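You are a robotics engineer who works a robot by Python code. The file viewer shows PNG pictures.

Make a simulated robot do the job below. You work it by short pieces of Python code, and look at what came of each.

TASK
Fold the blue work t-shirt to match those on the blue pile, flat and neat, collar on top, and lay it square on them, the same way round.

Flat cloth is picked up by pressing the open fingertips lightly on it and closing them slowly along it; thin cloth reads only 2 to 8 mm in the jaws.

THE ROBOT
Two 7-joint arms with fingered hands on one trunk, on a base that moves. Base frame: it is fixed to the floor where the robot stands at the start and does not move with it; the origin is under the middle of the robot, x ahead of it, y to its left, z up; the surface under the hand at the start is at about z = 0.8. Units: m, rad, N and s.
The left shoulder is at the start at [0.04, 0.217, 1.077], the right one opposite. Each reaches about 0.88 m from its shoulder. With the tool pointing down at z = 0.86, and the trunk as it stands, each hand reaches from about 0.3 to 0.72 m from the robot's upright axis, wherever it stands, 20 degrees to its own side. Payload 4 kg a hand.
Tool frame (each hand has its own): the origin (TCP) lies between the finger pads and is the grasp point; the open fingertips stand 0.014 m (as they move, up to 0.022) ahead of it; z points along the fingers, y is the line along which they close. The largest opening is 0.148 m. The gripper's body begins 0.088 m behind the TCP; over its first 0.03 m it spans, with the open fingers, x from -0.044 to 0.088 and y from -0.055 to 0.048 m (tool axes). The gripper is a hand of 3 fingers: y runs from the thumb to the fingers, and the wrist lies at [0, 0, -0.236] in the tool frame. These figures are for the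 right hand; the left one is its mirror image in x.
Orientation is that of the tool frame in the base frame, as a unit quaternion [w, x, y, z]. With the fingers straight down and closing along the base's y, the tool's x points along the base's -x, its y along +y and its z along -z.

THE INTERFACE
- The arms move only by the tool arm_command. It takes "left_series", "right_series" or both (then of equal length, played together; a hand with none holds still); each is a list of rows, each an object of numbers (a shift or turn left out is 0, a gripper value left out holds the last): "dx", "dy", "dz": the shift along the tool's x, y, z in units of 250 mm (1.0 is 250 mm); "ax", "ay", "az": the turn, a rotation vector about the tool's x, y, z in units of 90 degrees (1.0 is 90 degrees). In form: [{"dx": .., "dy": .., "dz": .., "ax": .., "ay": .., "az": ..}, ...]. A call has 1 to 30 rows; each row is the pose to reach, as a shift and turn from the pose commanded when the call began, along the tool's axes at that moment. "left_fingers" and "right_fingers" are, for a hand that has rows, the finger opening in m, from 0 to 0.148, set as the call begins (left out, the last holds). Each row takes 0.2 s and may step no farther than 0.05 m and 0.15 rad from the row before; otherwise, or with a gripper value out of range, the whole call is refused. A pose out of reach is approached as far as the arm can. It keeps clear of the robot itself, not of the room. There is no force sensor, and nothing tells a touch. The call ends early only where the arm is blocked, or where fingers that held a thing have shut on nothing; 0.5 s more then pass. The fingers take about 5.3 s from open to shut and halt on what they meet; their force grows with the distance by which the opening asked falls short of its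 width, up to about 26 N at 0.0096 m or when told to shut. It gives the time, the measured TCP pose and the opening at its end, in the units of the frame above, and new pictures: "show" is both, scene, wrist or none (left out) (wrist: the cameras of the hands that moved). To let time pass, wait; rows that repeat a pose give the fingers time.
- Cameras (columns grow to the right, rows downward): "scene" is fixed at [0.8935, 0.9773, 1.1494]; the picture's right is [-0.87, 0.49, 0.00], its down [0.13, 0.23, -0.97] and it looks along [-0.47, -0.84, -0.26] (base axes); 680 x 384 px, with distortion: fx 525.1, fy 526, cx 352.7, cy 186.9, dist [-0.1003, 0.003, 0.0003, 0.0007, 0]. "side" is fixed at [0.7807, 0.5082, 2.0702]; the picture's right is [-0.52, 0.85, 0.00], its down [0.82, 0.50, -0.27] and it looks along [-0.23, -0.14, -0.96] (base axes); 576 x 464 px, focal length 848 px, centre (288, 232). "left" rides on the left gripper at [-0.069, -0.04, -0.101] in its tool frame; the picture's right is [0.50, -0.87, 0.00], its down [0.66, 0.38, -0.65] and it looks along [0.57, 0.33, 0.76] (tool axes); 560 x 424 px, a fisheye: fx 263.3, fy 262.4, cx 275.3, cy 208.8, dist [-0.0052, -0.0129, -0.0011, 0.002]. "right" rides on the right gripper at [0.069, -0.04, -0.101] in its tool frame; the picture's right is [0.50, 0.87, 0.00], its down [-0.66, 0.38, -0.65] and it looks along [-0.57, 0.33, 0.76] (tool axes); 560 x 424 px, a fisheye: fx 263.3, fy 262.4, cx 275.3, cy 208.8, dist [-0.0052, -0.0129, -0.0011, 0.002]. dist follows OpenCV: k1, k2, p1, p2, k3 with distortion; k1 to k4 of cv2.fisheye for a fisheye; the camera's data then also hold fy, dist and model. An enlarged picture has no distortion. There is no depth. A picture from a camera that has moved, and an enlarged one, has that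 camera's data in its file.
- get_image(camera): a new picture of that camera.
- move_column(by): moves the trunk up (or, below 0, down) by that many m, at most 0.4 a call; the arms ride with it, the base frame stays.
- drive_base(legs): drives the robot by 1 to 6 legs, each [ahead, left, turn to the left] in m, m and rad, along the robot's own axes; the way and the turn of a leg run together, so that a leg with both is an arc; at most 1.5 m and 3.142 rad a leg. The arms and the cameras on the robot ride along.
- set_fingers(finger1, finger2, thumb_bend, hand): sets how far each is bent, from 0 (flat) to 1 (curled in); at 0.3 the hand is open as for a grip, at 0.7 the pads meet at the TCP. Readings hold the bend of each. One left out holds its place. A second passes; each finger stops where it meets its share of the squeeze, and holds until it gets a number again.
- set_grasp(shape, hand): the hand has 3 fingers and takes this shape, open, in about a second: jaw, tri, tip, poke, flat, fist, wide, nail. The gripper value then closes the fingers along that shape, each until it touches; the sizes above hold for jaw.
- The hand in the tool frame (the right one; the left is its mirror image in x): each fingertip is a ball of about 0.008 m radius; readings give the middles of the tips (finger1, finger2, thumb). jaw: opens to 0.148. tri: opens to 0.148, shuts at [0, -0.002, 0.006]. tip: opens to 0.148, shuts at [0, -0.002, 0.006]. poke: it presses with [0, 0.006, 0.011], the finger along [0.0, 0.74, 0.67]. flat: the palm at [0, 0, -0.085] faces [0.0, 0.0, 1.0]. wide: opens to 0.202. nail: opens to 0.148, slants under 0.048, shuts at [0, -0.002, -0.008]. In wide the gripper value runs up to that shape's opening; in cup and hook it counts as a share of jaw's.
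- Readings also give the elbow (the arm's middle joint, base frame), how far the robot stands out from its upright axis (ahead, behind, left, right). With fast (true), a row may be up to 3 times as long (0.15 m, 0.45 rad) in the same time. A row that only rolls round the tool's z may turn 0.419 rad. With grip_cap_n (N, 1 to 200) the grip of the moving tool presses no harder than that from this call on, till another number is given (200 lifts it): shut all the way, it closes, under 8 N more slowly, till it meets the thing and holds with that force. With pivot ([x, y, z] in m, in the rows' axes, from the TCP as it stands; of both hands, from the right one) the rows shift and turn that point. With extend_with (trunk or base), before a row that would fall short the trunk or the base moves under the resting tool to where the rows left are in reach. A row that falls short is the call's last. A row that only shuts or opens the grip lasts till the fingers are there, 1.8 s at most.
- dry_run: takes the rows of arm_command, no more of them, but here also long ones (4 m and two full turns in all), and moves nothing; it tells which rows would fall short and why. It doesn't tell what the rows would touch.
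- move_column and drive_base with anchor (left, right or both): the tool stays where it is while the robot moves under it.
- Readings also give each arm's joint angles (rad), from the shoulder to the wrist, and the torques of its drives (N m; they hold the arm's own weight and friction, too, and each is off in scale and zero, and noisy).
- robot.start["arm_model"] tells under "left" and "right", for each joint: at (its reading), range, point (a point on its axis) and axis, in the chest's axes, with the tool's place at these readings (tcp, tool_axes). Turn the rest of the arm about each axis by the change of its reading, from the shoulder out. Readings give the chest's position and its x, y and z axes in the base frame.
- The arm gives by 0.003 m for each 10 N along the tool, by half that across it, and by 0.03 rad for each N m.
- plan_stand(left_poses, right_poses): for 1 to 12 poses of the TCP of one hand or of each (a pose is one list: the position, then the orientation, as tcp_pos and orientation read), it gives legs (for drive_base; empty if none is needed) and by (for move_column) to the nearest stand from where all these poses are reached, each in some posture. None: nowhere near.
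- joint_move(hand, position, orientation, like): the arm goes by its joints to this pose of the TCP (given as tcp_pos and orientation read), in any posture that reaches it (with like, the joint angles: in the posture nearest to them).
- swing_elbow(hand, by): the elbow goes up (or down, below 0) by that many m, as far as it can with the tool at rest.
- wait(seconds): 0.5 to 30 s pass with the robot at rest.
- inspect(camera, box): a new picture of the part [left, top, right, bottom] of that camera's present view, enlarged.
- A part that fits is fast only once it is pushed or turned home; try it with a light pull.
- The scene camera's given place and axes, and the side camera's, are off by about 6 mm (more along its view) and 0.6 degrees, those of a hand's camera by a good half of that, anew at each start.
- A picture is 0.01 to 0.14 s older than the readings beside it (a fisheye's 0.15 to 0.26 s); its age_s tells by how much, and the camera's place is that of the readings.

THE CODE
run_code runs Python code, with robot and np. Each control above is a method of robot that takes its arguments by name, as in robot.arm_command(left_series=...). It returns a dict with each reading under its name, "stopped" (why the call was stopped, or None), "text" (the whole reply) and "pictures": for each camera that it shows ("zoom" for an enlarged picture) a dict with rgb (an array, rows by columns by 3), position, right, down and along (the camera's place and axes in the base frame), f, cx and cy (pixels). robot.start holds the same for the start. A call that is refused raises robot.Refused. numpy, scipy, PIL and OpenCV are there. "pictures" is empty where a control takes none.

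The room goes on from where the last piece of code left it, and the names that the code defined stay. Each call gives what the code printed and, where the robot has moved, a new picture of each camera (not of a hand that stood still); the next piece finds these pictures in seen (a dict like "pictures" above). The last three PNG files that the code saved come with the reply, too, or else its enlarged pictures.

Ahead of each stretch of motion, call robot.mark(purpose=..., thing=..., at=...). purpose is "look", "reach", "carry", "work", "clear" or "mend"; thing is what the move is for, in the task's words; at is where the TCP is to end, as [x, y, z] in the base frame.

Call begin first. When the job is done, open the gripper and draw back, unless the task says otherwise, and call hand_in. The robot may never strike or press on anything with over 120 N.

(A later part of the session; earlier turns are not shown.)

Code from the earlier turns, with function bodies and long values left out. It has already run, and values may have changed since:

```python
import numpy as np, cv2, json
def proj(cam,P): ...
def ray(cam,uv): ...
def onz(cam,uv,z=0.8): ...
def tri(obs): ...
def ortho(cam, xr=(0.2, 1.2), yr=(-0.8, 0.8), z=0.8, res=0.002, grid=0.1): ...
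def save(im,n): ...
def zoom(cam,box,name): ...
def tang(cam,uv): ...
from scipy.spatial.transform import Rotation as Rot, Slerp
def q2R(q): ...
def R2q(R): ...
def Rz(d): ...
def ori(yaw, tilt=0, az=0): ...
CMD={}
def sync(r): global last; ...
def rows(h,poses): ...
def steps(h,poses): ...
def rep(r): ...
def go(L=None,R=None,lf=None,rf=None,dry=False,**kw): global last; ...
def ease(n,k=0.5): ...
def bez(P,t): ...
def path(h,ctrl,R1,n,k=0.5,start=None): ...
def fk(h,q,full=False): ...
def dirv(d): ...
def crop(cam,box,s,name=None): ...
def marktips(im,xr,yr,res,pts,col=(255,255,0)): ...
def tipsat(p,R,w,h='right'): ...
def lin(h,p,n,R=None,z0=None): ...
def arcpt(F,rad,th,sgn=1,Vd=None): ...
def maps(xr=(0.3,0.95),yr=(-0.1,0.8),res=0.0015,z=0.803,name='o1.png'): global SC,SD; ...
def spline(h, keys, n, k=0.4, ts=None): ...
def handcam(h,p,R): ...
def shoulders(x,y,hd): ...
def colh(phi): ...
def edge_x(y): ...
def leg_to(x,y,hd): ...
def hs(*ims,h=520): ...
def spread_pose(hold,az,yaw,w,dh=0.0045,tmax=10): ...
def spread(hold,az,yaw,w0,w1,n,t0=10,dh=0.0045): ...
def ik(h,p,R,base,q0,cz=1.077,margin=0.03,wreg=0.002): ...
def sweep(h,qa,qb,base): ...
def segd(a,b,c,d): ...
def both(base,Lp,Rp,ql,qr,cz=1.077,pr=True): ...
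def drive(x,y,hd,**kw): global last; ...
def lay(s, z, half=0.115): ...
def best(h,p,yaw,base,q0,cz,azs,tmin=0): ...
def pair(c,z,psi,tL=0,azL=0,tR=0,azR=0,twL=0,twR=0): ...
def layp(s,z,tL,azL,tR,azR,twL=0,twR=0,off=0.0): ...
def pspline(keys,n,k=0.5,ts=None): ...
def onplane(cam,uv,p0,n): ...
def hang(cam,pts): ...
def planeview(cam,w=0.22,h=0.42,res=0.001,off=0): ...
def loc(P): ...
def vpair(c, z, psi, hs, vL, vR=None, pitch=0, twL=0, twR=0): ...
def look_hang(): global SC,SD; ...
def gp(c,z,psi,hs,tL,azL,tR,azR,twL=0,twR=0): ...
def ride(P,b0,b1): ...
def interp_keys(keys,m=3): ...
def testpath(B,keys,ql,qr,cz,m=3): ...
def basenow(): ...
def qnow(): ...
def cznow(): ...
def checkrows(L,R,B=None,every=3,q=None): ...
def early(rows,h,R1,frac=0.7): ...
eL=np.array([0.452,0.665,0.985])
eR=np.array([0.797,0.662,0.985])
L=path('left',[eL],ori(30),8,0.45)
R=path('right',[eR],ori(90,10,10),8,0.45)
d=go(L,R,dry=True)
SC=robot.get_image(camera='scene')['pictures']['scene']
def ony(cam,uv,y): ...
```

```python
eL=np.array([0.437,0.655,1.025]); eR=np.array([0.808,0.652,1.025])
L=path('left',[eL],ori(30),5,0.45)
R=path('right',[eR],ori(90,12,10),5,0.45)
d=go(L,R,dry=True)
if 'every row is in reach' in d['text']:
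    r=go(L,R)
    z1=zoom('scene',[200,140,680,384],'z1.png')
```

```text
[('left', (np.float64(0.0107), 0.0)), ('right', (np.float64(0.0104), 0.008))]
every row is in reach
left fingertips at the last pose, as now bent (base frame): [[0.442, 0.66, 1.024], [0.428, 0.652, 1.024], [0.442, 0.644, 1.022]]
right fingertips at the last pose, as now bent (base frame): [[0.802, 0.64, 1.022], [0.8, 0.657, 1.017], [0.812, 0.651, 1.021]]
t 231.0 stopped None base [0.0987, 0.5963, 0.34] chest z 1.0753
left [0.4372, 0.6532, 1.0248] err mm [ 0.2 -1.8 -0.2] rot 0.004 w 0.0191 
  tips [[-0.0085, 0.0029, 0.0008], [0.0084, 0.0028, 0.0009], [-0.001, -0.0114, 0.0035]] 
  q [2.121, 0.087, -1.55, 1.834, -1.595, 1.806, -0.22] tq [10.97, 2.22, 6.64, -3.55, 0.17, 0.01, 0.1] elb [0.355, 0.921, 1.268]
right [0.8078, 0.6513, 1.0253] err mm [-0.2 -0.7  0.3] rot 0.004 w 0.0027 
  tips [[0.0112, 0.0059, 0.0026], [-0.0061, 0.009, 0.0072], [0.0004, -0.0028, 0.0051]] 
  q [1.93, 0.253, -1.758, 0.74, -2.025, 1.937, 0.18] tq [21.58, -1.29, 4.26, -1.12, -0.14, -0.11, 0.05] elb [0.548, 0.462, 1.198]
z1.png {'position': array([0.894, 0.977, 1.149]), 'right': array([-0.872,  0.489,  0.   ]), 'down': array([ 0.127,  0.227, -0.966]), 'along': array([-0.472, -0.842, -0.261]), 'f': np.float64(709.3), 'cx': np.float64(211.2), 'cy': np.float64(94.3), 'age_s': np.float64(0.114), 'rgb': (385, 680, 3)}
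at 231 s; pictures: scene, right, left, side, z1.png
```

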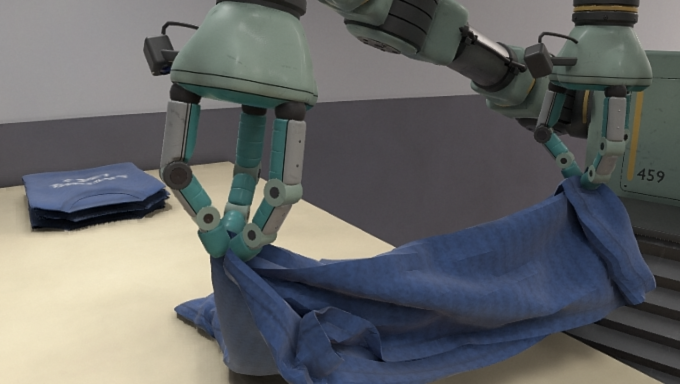

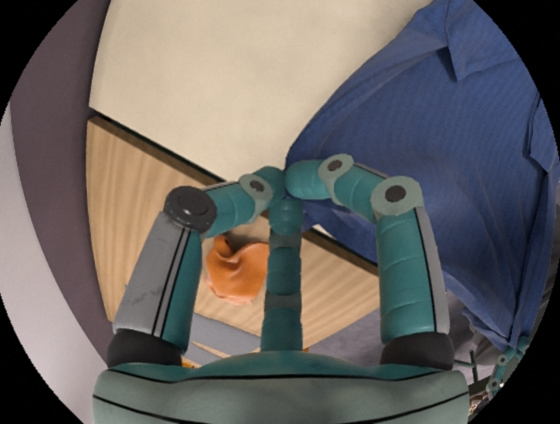

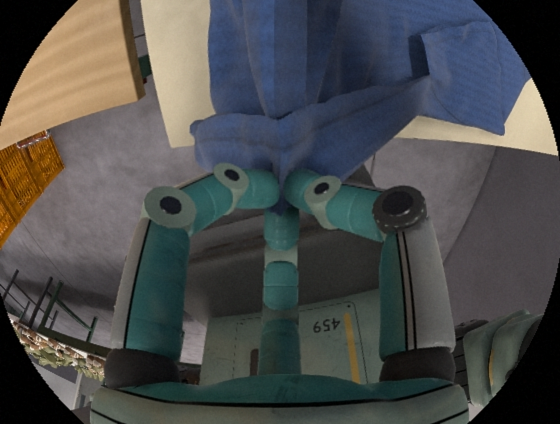

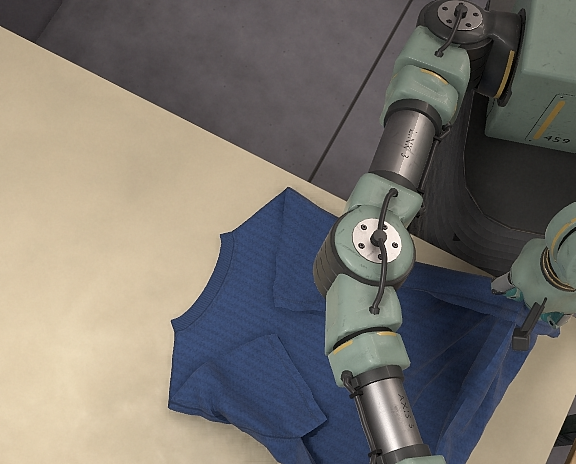

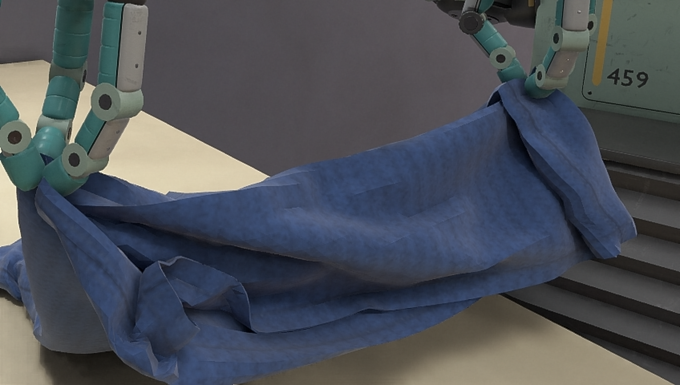

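```python
z1=zoom('scene',[210,240,470,384],'z1.png'); z2=zoom('scene',[430,190,680,384],'z2.png'); z3=zoom('side',[400,280,576,464],'z3.png')
```

```text
z1.png {'position': array([0.894, 0.977, 1.149]), 'right': array([-0.872,  0.489,  0.   ]), 'down': array([ 0.127,  0.227, -0.966]), 'along': array([-0.472, -0.842, -0.261]), 'f': np.float64(1344.3), 'cx': np.float64(373.8), 'cy': np.float64(-133.2), 'age_s': np.float64(0.12), 'rgb': (385, 680, 3)}
z2.png {'position': array([0.894, 0.977, 1.149]), 'right': array([-0.872,  0.489,  0.   ]), 'down': array([ 0.127,  0.227, -0.966]), 'along': array([-0.472, -0.842, -0.261]), 'f': np.float64(983.6), 'cx': np.float64(-31.9), 'cy': np.float64(-6.0), 'age_s': np.float64(0.12), 'rgb': (385, 680, 3)}
z3.png {'position': array([0.781, 0.508, 2.07 ]), 'right': array([-0.521,  0.854,  0.   ]), 'down': array([ 0.821,  0.501, -0.274]), 'along': array([-0.234, -0.143, -0.962]), 'f': np.float64(2137.2), 'cx': np.float64(-150.3), 'cy': np.float64(-121.0), 'age_s': np.float64(0.128), 'rgb': (464, 576, 3)}
at 232 s; pictures: z1.png, z2.png, z3.png
```

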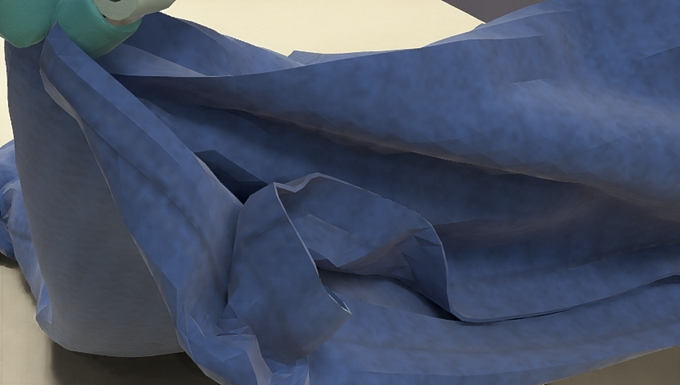

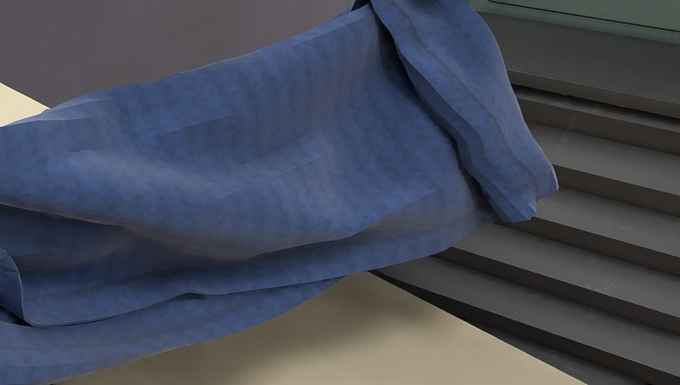

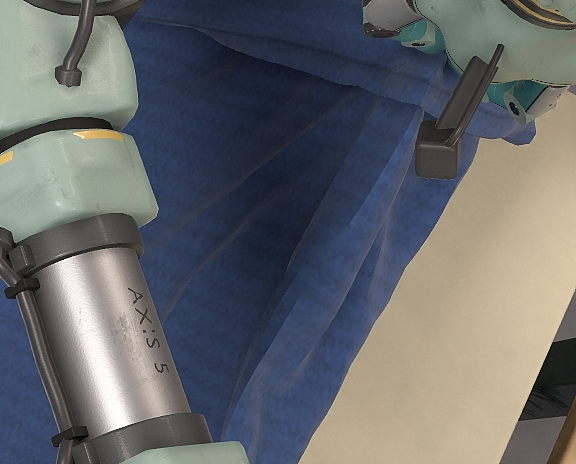

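```python
def rows_of(h,poses):
    p0,R0_=CMD[h]; out=[]
    for p,Rm in poses:
        d=R0_.T@(np.array(p)-p0)/0.25; a=Rot.from_matrix(R0_.T@Rm).as_rotvec()/(np.pi/2)
        out.append(dict(dx=float(d[0]),dy=float(d[1]),dz=float(d[2]),ax=float(a[0]),ay=float(a[1]),az=float(a[2])))
    return out
cL=np.array([0.428,0.622,1.035]); cR=np.array([0.812,0.619,1.035]); RLh=ori(30); RRh=ori(90,13,10)
a=np.array([0,-0.042,0.042])
offs=[a*0.0,-a*0.7,a,-a,a,-a,a,a*0.2,a*0.0]
Ls=[(cL+o,RLh) for o in offs]; Rs=[(cR+o,RRh) for o in offs]
d=robot.dry_run(left_series=rows_of('left',Ls),right_series=rows_of('right',Rs)); print(d['text'][:200])
if 'every row is in reach' in d['text']:
    r=robot.arm_command(left_series=rows_of('left',Ls),right_series=rows_of('right',Rs),fast=True)
    CMD['left']=Ls[-1]; CMD['right']=Rs[-1]; last=r; rep(r)
    z1=zoom('scene',[170,140,680,384],'z1.png')
```

```text
every row is in reach
left fingertips at the last pose, as now bent (base frame): [[0.433, 0.627, 1.034], [0.419, 0.619, 1.034], [0.433, 0.611, 1.032]]
right fingertips at the last pose, as now bent (
t 235.2 stopped None base [0.0987, 0.5963, 0.34] chest z 1.0749
left [0.4289, 0.622, 1.035] err mm [0.9 0.  0. ] rot 0.003 w 0.0175 
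  tips [[-0.0078, 0.0029, 0.0019], [0.0084, 0.0028, 0.0009], [-0.001, -0.0114, 0.0035]] 
  q [2.154, 0.012, -1.527, 1.791, -1.562, 1.803, -0.182] tq [10.55, 2.86, 6.75, -3.62, 0.18, 0.05, 0.01] elb [0.357, 0.893, 1.278]
right [0.8124, 0.6196, 1.0349] err mm [ 0.4  0.6 -0.1] rot 0.003 w 0.0027 
  tips [[0.0112, 0.0059, 0.0026], [-0.0061, 0.009, 0.0072], [0.0004, -0.0028, 0.0051]] 
  q [1.95, 0.34, -1.738, 0.829, -2.053, 1.944, 0.178] tq [20.1, -1.58, 4.69, -0.51, -0.18, -0.2, 0.05] elb [0.55, 0.429, 1.202]
z1.png {'position': array([0.894, 0.977, 1.149]), 'right': array([-0.872,  0.489,  0.   ]), 'down': array([ 0.127,  0.227, -0.966]), 'along': array([-0.472, -0.842, -0.261]), 'f': np.float64(667.4), 'cx': np.float64(238.9), 'cy': np.float64(111.4), 'age_s': np.float64(0.121), 'rgb': (385, 680, 3)}
at 235 s; pictures: scene, right, left, side, z1.png
```

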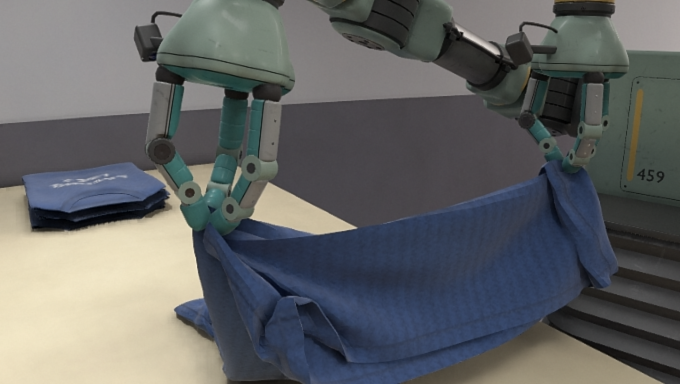

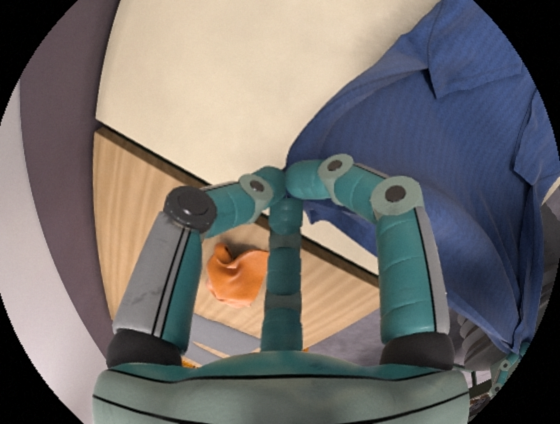

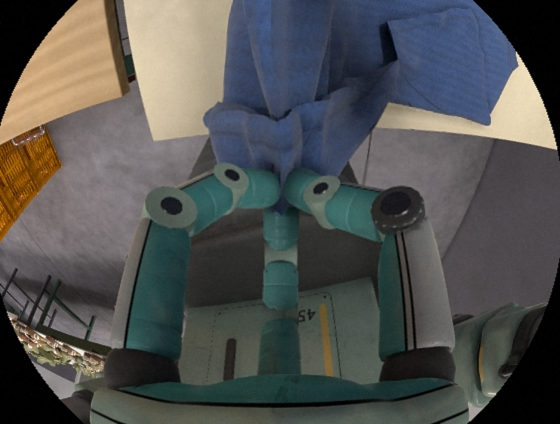

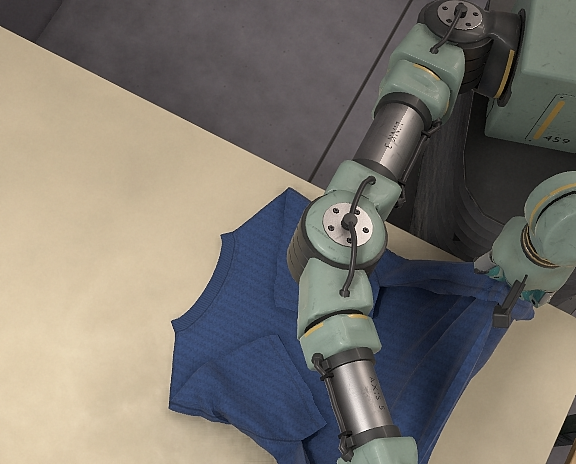

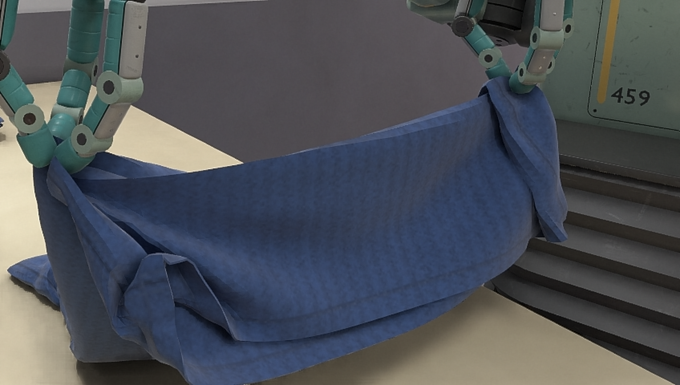

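```python
z1=zoom('scene',[230,270,430,384],'z1.png'); z2=zoom('scene',[430,240,660,384],'z2.png'); z3=zoom('right',[270,170,400,300],'z3.png')
```

```text
z1.png {'position': array([0.894, 0.977, 1.149]), 'right': array([-0.872,  0.489,  0.   ]), 'down': array([ 0.127,  0.227, -0.966]), 'along': array([-0.472, -0.842, -0.261]), 'f': np.float64(1717.7), 'cx': np.float64(416.6), 'cy': np.float64(-272.2), 'age_s': np.float64(0.122), 'rgb': (385, 680, 3)}
z2.png {'position': array([0.894, 0.977, 1.149]), 'right': array([-0.872,  0.489,  0.   ]), 'down': array([ 0.127,  0.227, -0.966]), 'along': array([-0.472, -0.842, -0.261]), 'f': np.float64(1309.8), 'cx': np.float64(-160.8), 'cy': np.float64(-132.7), 'age_s': np.float64(0.122), 'rgb': (385, 680, 3)}
z3.png {'position': array([0.829, 0.546, 1.139]), 'right': array([-0.842, -0.497, -0.211]), 'down': array([-0.517,  0.63 ,  0.58 ]), 'along': array([-0.156,  0.597, -0.787]), 'f': np.float64(999.3), 'cx': np.float64(21.0), 'cy': np.float64(163.1), 'age_s': np.float64(0.197), 'rgb': (560, 560, 3)}
at 237 s; pictures: z1.png, z2.png, z3.png
```

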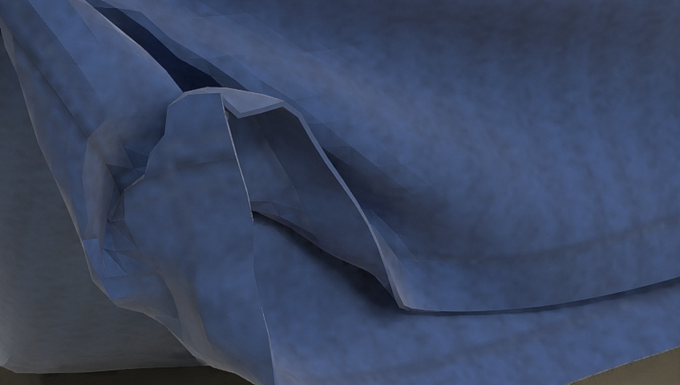

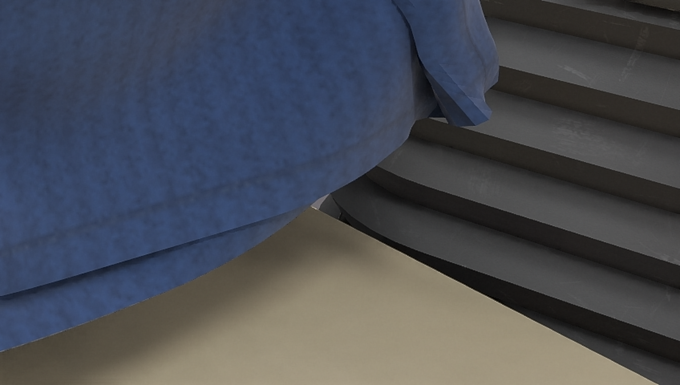

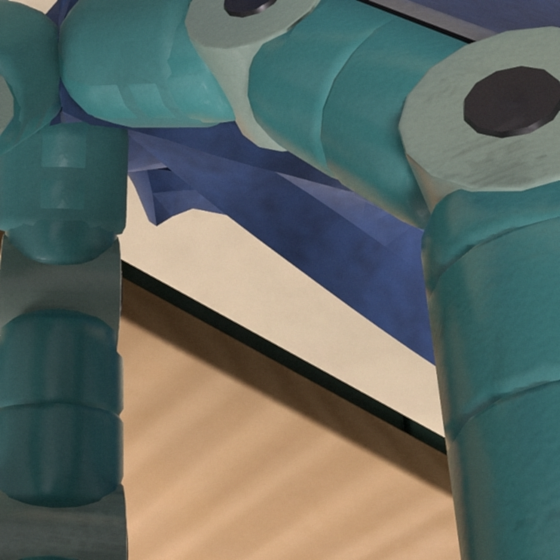

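```python
def P3(x,y,z): return np.array([x,y,z],float)
L=path('left',[P3(0.426,0.622,0.965),P3(0.424,0.555,0.885),P3(0.424,0.500,0.843)],ori(30),12,0.5)
R=path('right',[P3(0.810,0.620,0.965),P3(0.808,0.555,0.885),P3(0.806,0.500,0.843)],ori(90,4,10),12,0.5)
d=go(L,R,dry=True)
if 'every row is in reach' in d['text']:
    r=go(L,R)
    maps(xr=(0.3,0.95),yr=(0.1,0.8),res=0.0011)
```

```text
[('left', (np.float64(0.0258), 0.0)), ('right', (np.float64(0.0256), 0.016))]
every row is in reach
left fingertips at the last pose, as now bent (base frame): [[0.43, 0.506, 0.841], [0.416, 0.498, 0.842], [0.43, 0.49, 0.84]]
right fingertips at the last pose, as now bent (base frame): [[0.8, 0.488, 0.841], [0.798, 0.505, 0.836], [0.809, 0.499, 0.839]]
t 240.8 stopped None base [0.0987, 0.5963, 0.34] chest z 1.075
left [0.424, 0.4992, 0.8425] err mm [ 0.  -0.8 -0.5] rot 0.004 w 0.0175 
  tips [[-0.0078, 0.0029, 0.0019], [0.0084, 0.0028, 0.0009], [-0.001, -0.0114, 0.0035]] 
  q [1.815, -0.375, -1.737, 1.693, -1.829, 1.543, 0.183] tq [10.02, 1.65, 7.05, -2.0, 0.1, -0.1, 0.04] elb [0.418, 0.77, 1.151]
right [0.8062, 0.4982, 0.8434] err mm [ 0.2 -1.8  0.4] rot 0.005 w 0.0027 
  tips [[0.0112, 0.0059, 0.0026], [-0.0061, 0.009, 0.0072], [0.0004, -0.0028, 0.0051]] 
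  q [1.656, 0.651, -1.731, 1.086, -2.035, 1.731, 0.239] tq [19.4, -0.88, 5.58, -0.32, -0.04, -0.01, 0.07] elb [0.563, 0.324, 1.097]
at 241 s; pictures: scene, right, left, side, o1.png
```

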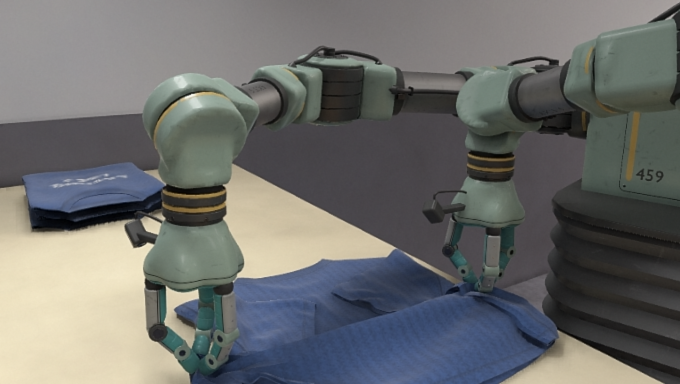

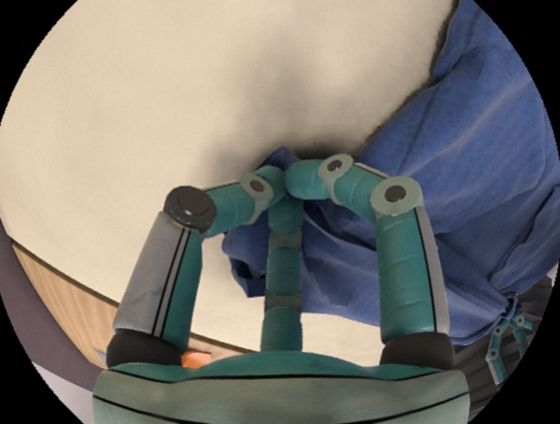

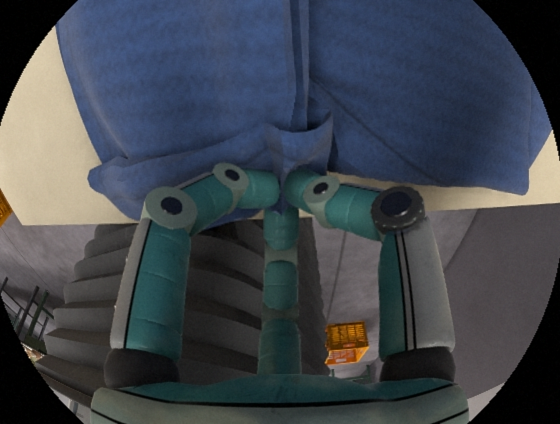

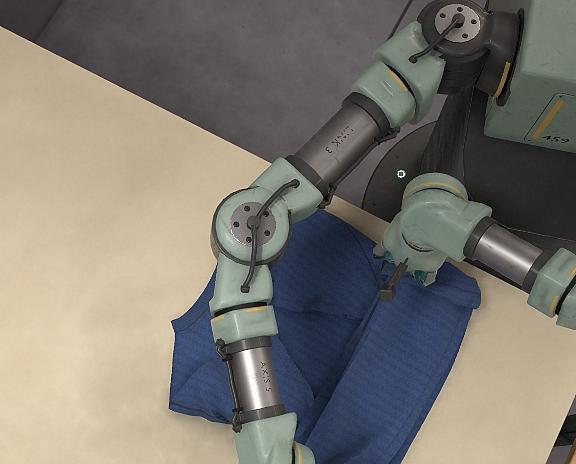

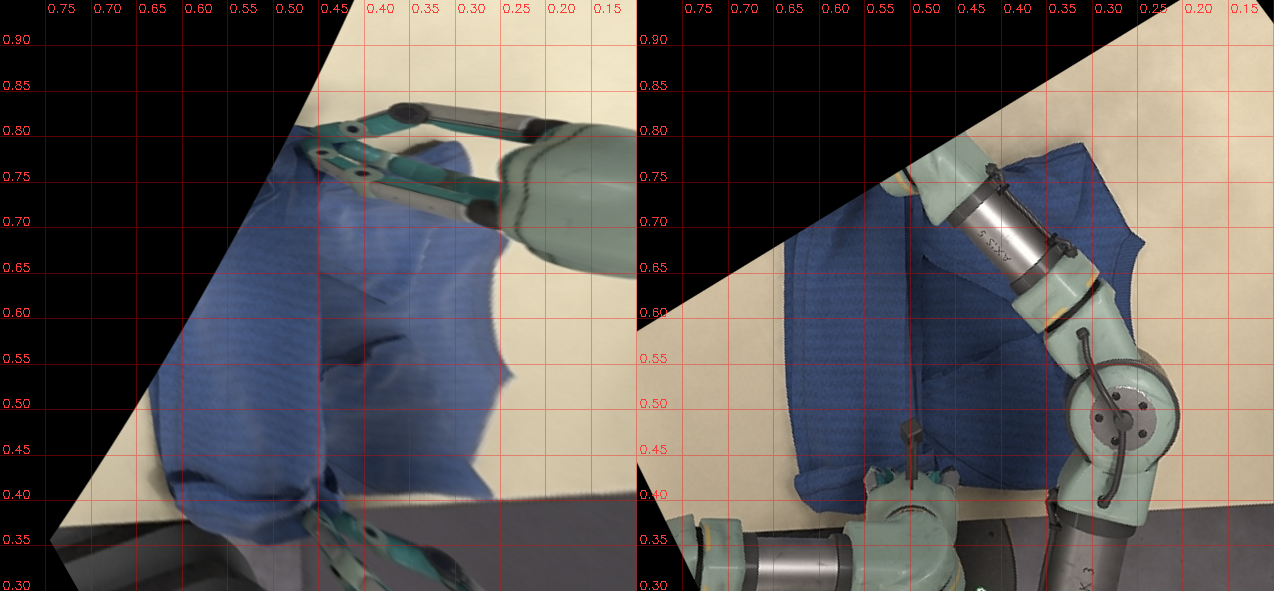

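```python
robot.mark(purpose='mend',thing='blue work t-shirt',at=[0.53,0.68,0.95])
B3=(0.132,0.36,0); bn=basenow()
tL=ride((P3(0.53,0.68,0.955),ori(60)),B3,bn); tR=ride((P3(0.65,0.14,0.955),ori(60)),B3,bn); print(tL[0],tR[0])
pL,RL=CMD['left']; pR,RR=CMD['right']
L=[(pL,RL),(pL,RL),(pL+[0,0,0.003],RL)]+path('left',[pL+[0,0,0.13],P3(0.42,0.62,0.97),P3(0.39,0.85,0.96),tL[0]],tL[1],18,0.4,start=(pL+[0,0,0.003],RL))
R=[(pR,RR),(pR,RR),(pR+[0,0,0.003],RR)]+path('right',[pR+[0,0,0.12],pR+[-0.03,0.01,0.125],tR[0]],tR[1],12,0.4,start=(pR+[0,0,0.003],RR))
R=R+[R[-1]]*(len(L)-len(R))
d=go(L,R,dry=True)
if 'every row is in reach' in d['text']:
    r=go(L,R,0.10,0.06)
```

```text
[0.36720049 1.03070936 0.955     ] [0.66041408 0.56164029 0.955     ]
[('left', (np.float64(0.047), 0.057)), ('right', (np.float64(0.0239), 0.02))]
every row is in reach
left fingertips at the last pose, as now bent (base frame): [[0.366, 1.038, 0.954], [0.363, 1.022, 0.955], [0.378, 1.028, 0.953]]
right fingertips at the last pose, as now bent (base frame): [[0.652, 0.551, 0.953], [0.652, 0.568, 0.948], [0.663, 0.56, 0.95]]
t 247.3 stopped None base [0.0987, 0.5963, 0.34] chest z 1.0755
left [0.3678, 1.0297, 0.9555] err mm [ 0.6 -1.   0.5] rot 0.007 w 0.1002 
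  tips [[-0.0494, 0.0297, 0.0059], [0.0499, 0.0293, 0.0066], [0.0, -0.0585, 0.0065]] 
  q [2.136, 1.084, -1.89, 2.072, -1.901, 1.96, -0.218] tq [8.31, -4.17, 6.83, -2.58, 0.2, -0.08, 0.05] elb [0.119, 1.164, 1.173]
right [0.6599, 0.5611, 0.9558] err mm [-0.5 -0.5  0.8] rot 0.005 w 0.0612 
  tips [[0.0326, 0.0206, 0.0066], [-0.032, 0.0189, 0.0065], [-0.0001, -0.0384, 0.0055]] 
  q [1.857, 0.702, -1.635, 1.639, -2.044, 2.056, 0.773] tq [16.46, -2.21, 6.62, -0.25, 0.03, 0.06, 0.08] elb [0.548, 0.303, 1.158]
at 247 s; pictures: scene, right, left, side
```

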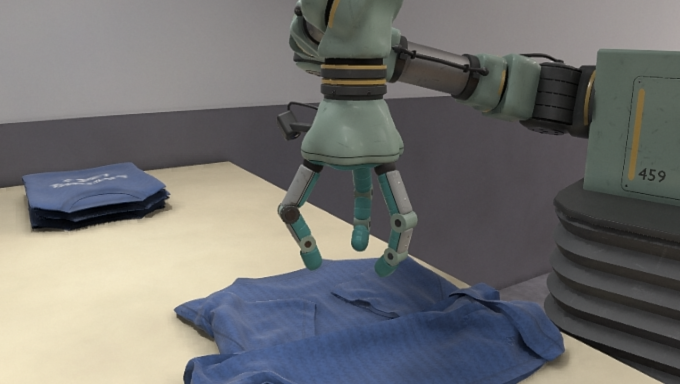

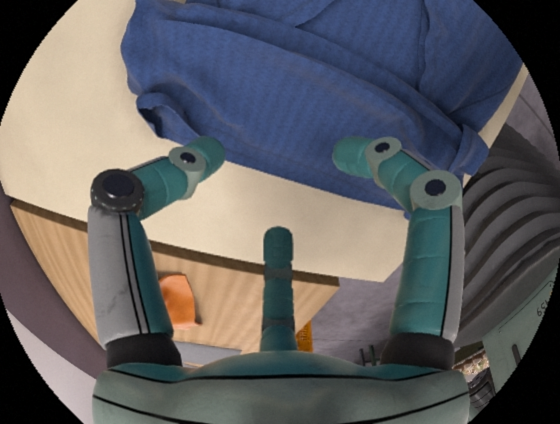

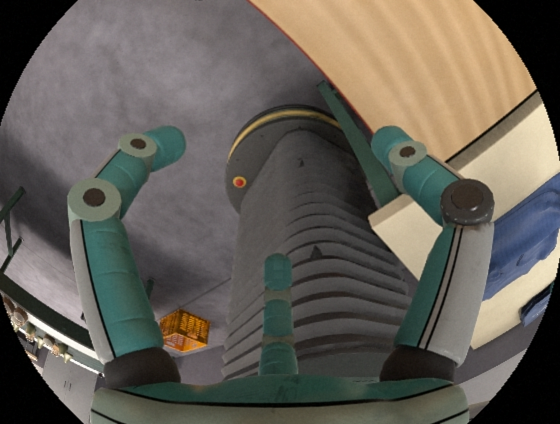

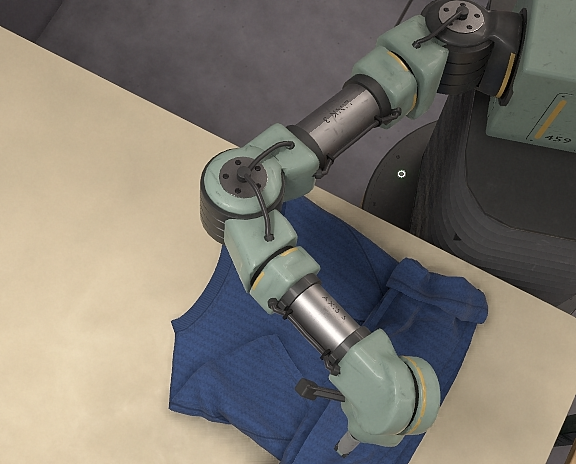

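```python
CRa=robot.get_image(camera='right')['pictures']['right']
zA=zoom('right',[100,20,300,200],'z1.png')
r=drive(*B3)
CL=robot.get_image(camera='left')['pictures']['left']; CR=robot.get_image(camera='right')['pictures']['right']; SD=robot.get_image(camera='side')['pictures']['side']
xr=(0.33,0.88); yr=(0.2,0.72)
save(np.hstack([ortho(c,xr,yr,0.812,0.001,0.05) for c in (CRa,CL,SD)]),'o1.png')
```

```text
z1.png {'position': array([0.686, 0.486, 1.057]), 'right': array([-0.943, -0.334, -0.002]), 'down': array([-0.254,  0.714,  0.652]), 'along': array([-0.217,  0.615, -0.758]), 'f': np.float64(479.7), 'cx': np.float64(504.3), 'cy': np.float64(560.6), 'age_s': np.float64(0.22), 'rgb': (560, 560, 3)}
t 249.9 stopped None base [0.1317, 0.3636, -0.002] chest z 1.0755
left [0.5299, 0.6806, 0.9555] err mm [0. 0. 0.] rot 0.0 w 0.1002 
  tips [[-0.0494, 0.0297, 0.0059], [0.0499, 0.0293, 0.0066], [0.0, -0.0585, 0.0065]] 
  q [2.138, 1.08, -1.894, 2.073, -1.904, 1.963, -0.216] tq [8.9, -3.17, 6.94, -2.46, 0.22, -0.15, -0.04] elb [0.341, 0.889, 1.174]
right [0.6484, 0.1412, 0.955] err mm [0. 0. 0.] rot 0.0 w 0.0612 
  tips [[0.0326, 0.0206, 0.0066], [-0.032, 0.0189, 0.0065], [-0.0001, -0.0384, 0.0055]] 
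  q [1.855, 0.702, -1.635, 1.639, -2.044, 2.054, 0.773] tq [16.64, -2.38, 6.61, -0.48, 0.01, 0.1, 0.03] elb [0.456, -0.066, 1.158]
at 250 s; pictures: scene, right, left, side, z1.png, o1.png
```

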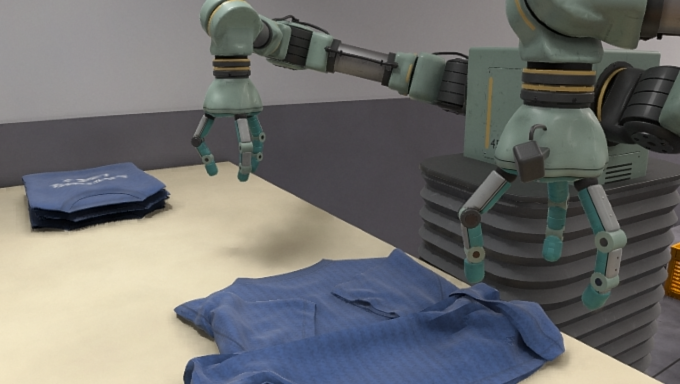

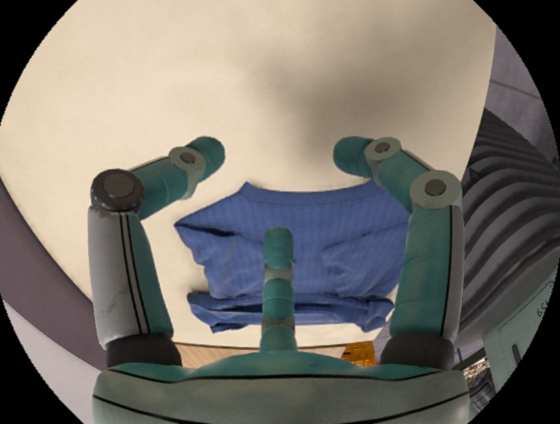

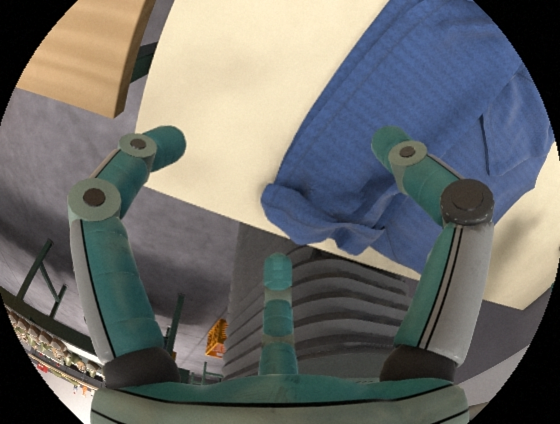

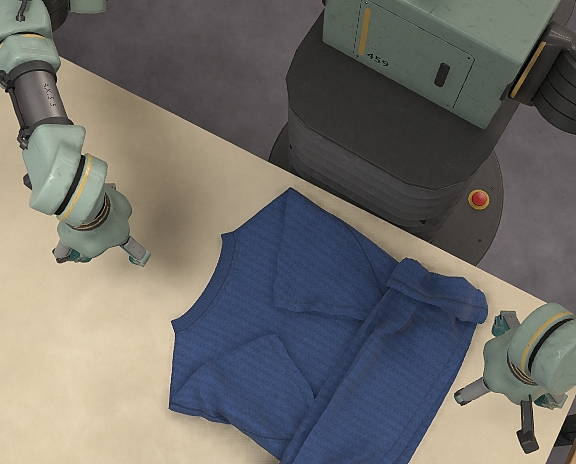

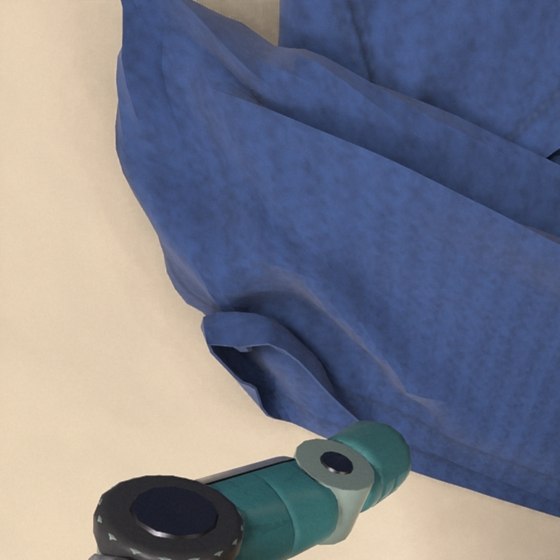

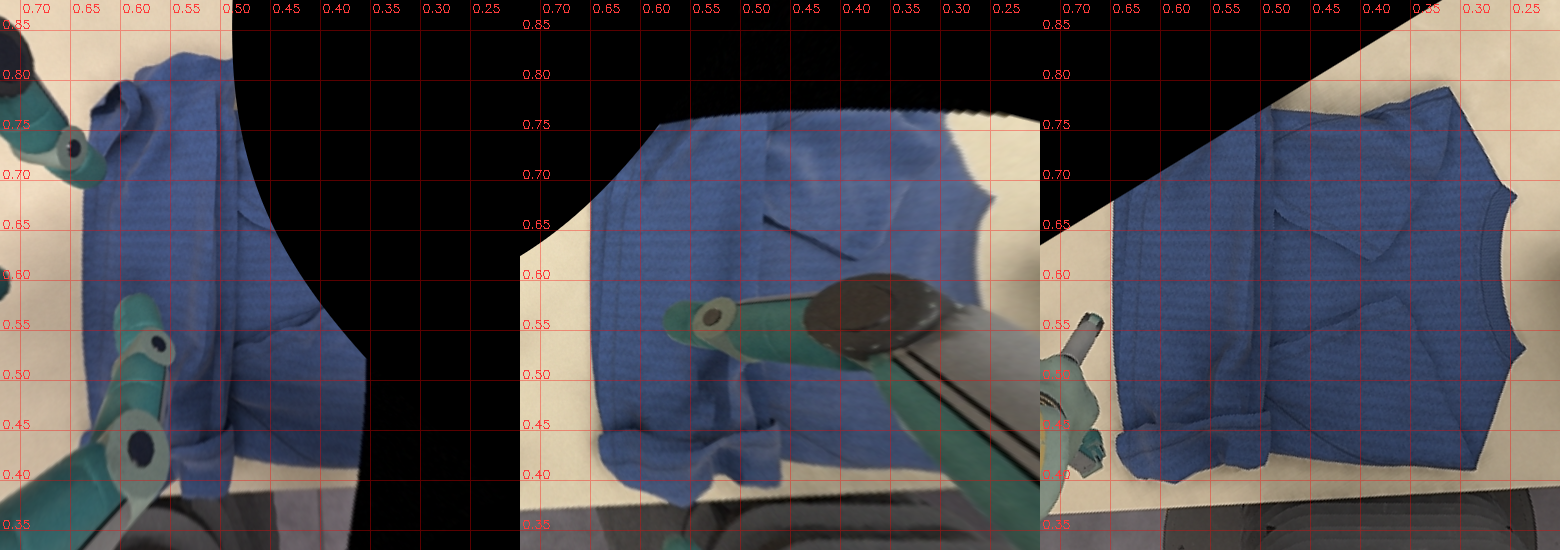

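```python
z1=zoom('scene',[420,260,600,384],'z1.png'); z2=zoom('left',[240,120,420,290],'z2.png')
for a,b in [((565,352),(487,318)),]:
    print(tri([(robot.get_image(camera='scene')['pictures']['scene'],a),(SD,b)]))
# hem edge height in the middle: right (earlier) against left camera
for zz in (0.803,0.81,0.82):
    o=[]
    for c in (CRa,CL,SD):
        ys=np.arange(0.60,0.68,0.0005); uv=proj(c,np.stack([np.full_like(ys,0.62),ys,np.full_like(ys,zz)],-1))
        px=c['rgb'][uv[:,1].round().astype(int).clip(0,c['rgb'].shape[0]-1),uv[:,0].round().astype(int).clip(0,c['rgb'].shape[1]-1)].astype(float)
        o.append(ys[np.argmax(px[:,0]>px[:,2])].round(4))
    print(zz,o)
```

```text
z1.png {'position': array([0.894, 0.977, 1.149]), 'right': array([-0.872,  0.489,  0.   ]), 'down': array([ 0.127,  0.227, -0.966]), 'along': array([-0.472, -0.842, -0.261]), 'f': np.float64(1540.6), 'cx': np.float64(-135.9), 'cy': np.float64(-214.9), 'age_s': np.float64(0.116), 'rgb': (385, 680, 3)}
z2.png {'position': array([0.599, 0.72 , 1.056]), 'right': array([ 0.494, -0.869, -0.   ]), 'down': array([-0.657, -0.374,  0.655]), 'along': array([-0.57 , -0.324, -0.756]), 'f': np.float64(712.9), 'cx': np.float64(100.1), 'cy': np.float64(293.0), 'age_s': np.float64(0.194), 'rgb': (560, 560, 3)}
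(array([0.4335078 , 0.64688504, 0.81636873]), [array([-1.6,  0.2]), array([ 1.2, -0.4])])
0.803 [np.float64(0.645), np.float64(0.6475), np.float64(0.6485)]
0.81 [np.float64(0.6395), np.float64(0.65), np.float64(0.6485)]
0.82 [np.float64(0.634), np.float64(0.6525), np.float64(0.6475)]
at 250 s; pictures: z1.png, z2.png
```

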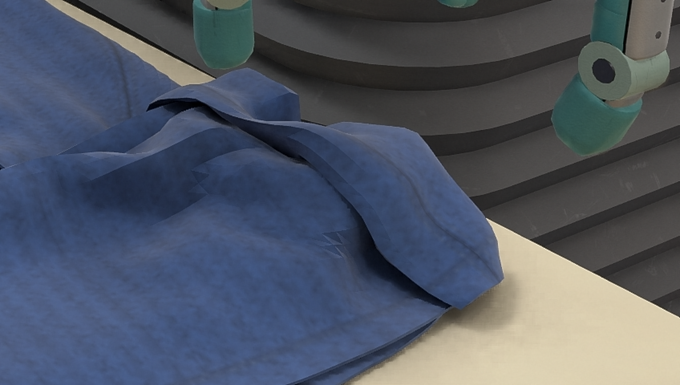

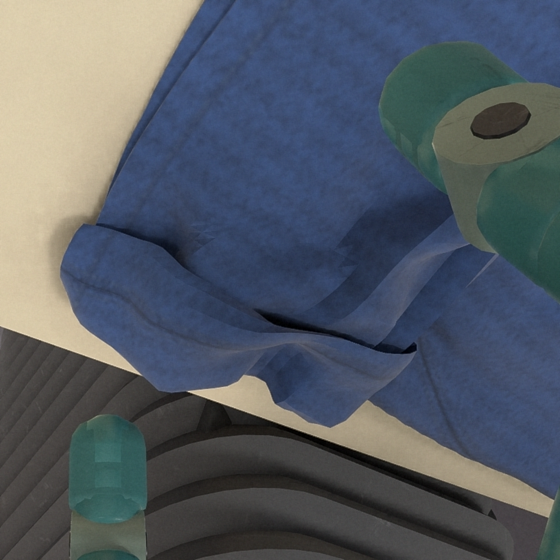

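```python
robot.mark(purpose='mend',thing='hem and collar of the blue work t-shirt',at=[0.606,0.305,0.8145])
gL=P3(0.612,0.669,0.8148); gR=P3(0.606,0.305,0.8145)
L=path('left',[gL+[-0.01,0,0.10],gL+[0,0,0.05],gL],ori(60),14,0.5)
R=path('right',[gR+[0.01,-0.03,0.11],gR+[0,0,0.06],gR],ori(60),14,0.5)
d=go(L,R,dry=True)
if 'every row is in reach' in d['text']:
    r=go(L,R,0.148,0.148)
```

```text
[('left', (np.float64(0.0152), 0.0)), ('right', (np.float64(0.0238), 0.0))]
every row is in reach
left fingertips at the last pose, as now bent (base frame): [[0.612, 0.727, 0.809], [0.562, 0.64, 0.809], [0.663, 0.639, 0.809]]
right fingertips at the last pose, as now bent (base frame): [[0.572, 0.285, 0.808], [0.606, 0.342, 0.808], [0.639, 0.285, 0.808]]
t 253.3 stopped None base [0.1317, 0.3636, -0.002] chest z 1.0755
left [0.6119, 0.669, 0.8156] err mm [-0.1  0.   0.8] rot 0.004 w 0.1466 
  tips [[-0.0717, 0.0408, 0.0067], [0.0704, 0.0402, 0.0055], [-0.0005, -0.082, 0.0047]] 
  q [1.752, 0.93, -1.904, 1.824, -2.002, 1.627, -0.147] tq [10.88, -1.01, 7.4, -1.02, 0.17, -0.09, 0.01] elb [0.409, 0.856, 1.11]
right [0.6059, 0.3045, 0.8153] err mm [-0.1 -0.5  0.8] rot 0.006 w 0.1474 
  tips [[0.0715, 0.0404, 0.0063], [-0.0706, 0.0411, 0.006], [0.0001, -0.0816, 0.0058]] 
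  q [1.538, 0.387, -1.597, 1.77, -2.211, 1.864, 1.312] tq [16.2, -0.69, 5.93, 0.56, 0.11, 0.01, 0.0] elb [0.519, 0.037, 1.064]
at 253 s; pictures: scene, right, left, side
```

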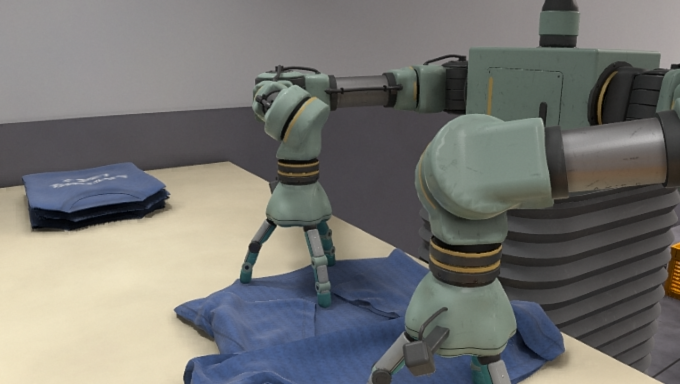

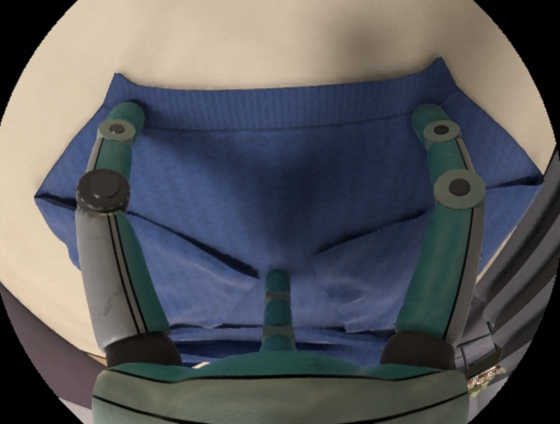

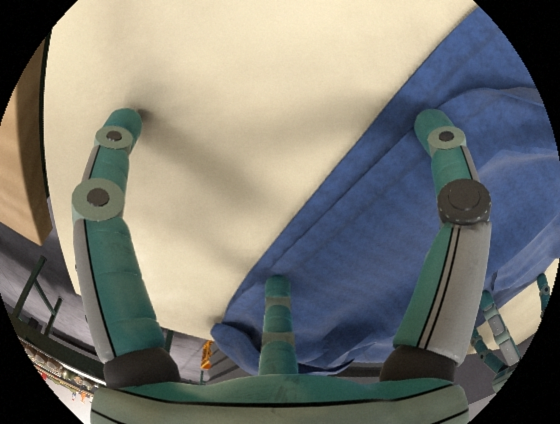

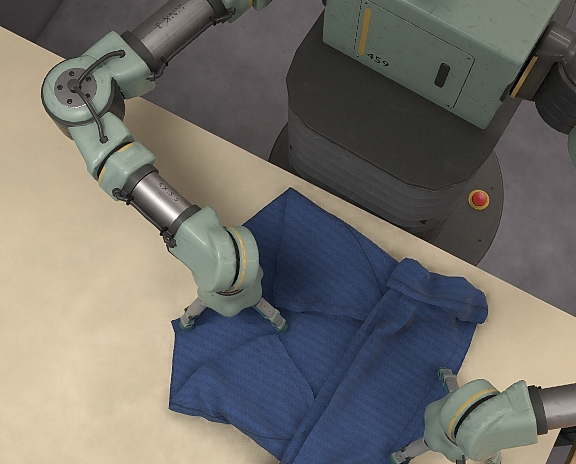

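```python
robot.mark(purpose='mend',thing='collar of the blue work t-shirt',at=[0.606,0.04,0.813])
gL2=gL+[0,0,-0.001]; g0=gR+[0,0,-0.0015]
R=[(g0,ori(60))]+[(g0+[0,-0.12*t,0],ori(60)) for t in ease(8,0.35)]
L=[(gL2,ori(60))]*len(R)
r=go(L,R)
```

```text
t 255.7 stopped None base [0.1317, 0.3636, -0.002] chest z 1.0755
left [0.6117, 0.6692, 0.8148] err mm [-0.3  0.2  1. ] rot 0.005 w 0.1474 
  tips [[-0.0717, 0.0408, 0.0067], [0.0704, 0.0402, 0.0055], [-0.0005, -0.0819, 0.0058]] 
  q [1.749, 0.932, -1.904, 1.822, -2.002, 1.623, -0.147] tq [10.61, -1.14, 6.18, -0.94, -0.06, -0.1, 0.03] elb [0.408, 0.857, 1.109]
right [0.6058, 0.1851, 0.8147] err mm [-0.2  0.1  1.7] rot 0.003 w 0.147 
  tips [[0.0715, 0.0404, 0.0063], [-0.0706, 0.0411, 0.006], [0.0001, -0.0816, 0.0058]] 
  q [1.555, 0.688, -1.627, 1.876, -2.183, 1.829, 1.14] tq [14.11, 0.82, 5.07, 1.0, -0.14, 0.13, -0.01] elb [0.471, -0.061, 1.07]
at 256 s; pictures: scene, right, side
```

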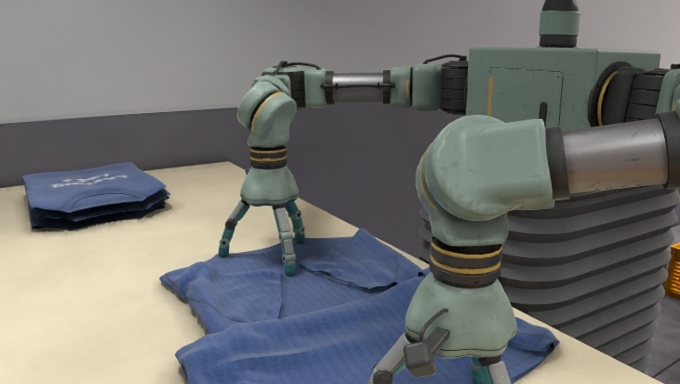

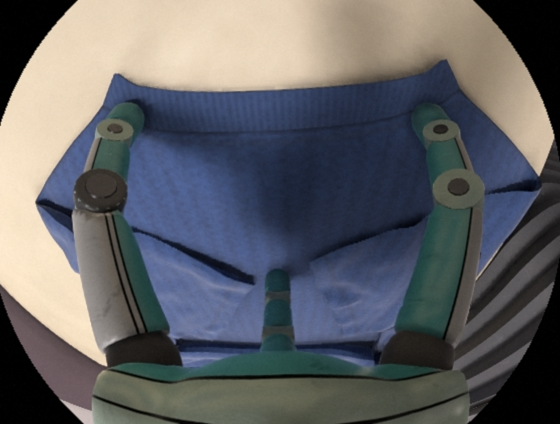

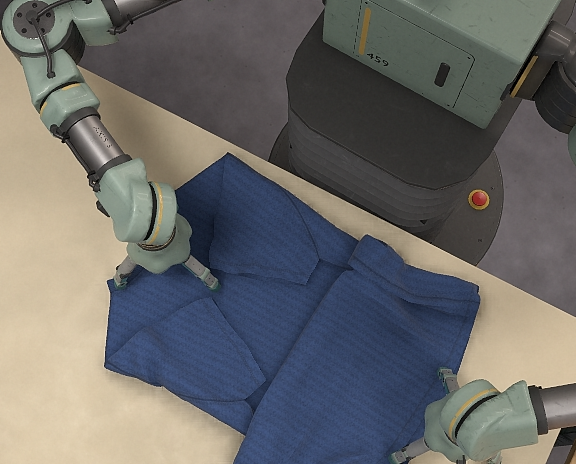

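```python
g1=g0+[0,-0.12,0]
R=[(g1+[0,-0.146*t,0],ori(60)) for t in ease(10,0.35)]
r=go(None,R)
CL=robot.get_image(camera='left')['pictures']['left']
maps(xr=(0.3,0.95),yr=(-0.1,0.72),res=0.0012)
```

```text
t 258.7 stopped None base [0.1317, 0.3636, -0.002] chest z 1.0755
left [0.6117, 0.6688, 0.8152] err mm [-0.3 -0.2  1.4] rot 0.005 w 0.1478 
  tips [[-0.0717, 0.0408, 0.0067], [0.0704, 0.0402, 0.0055], [-0.0005, -0.0819, 0.0058]] 
  q [1.749, 0.932, -1.902, 1.82, -2.002, 1.621, -0.147] tq [10.78, -1.03, 6.25, -0.29, -0.06, -0.06, 0.0] elb [0.408, 0.857, 1.109]
right [0.6056, 0.0392, 0.815] err mm [-0.4  0.2  2. ] rot 0.003 w 0.1478 
  tips [[0.0715, 0.0404, 0.0063], [-0.0706, 0.0411, 0.006], [0.0001, -0.0816, 0.0058]] 
  q [1.587, 1.0, -1.669, 1.827, -2.147, 1.789, 0.794] tq [11.77, 0.71, 5.06, 0.59, -0.27, 0.02, 0.01] elb [0.392, -0.144, 1.077]
at 259 s; pictures: scene, right, side, o1.png
```

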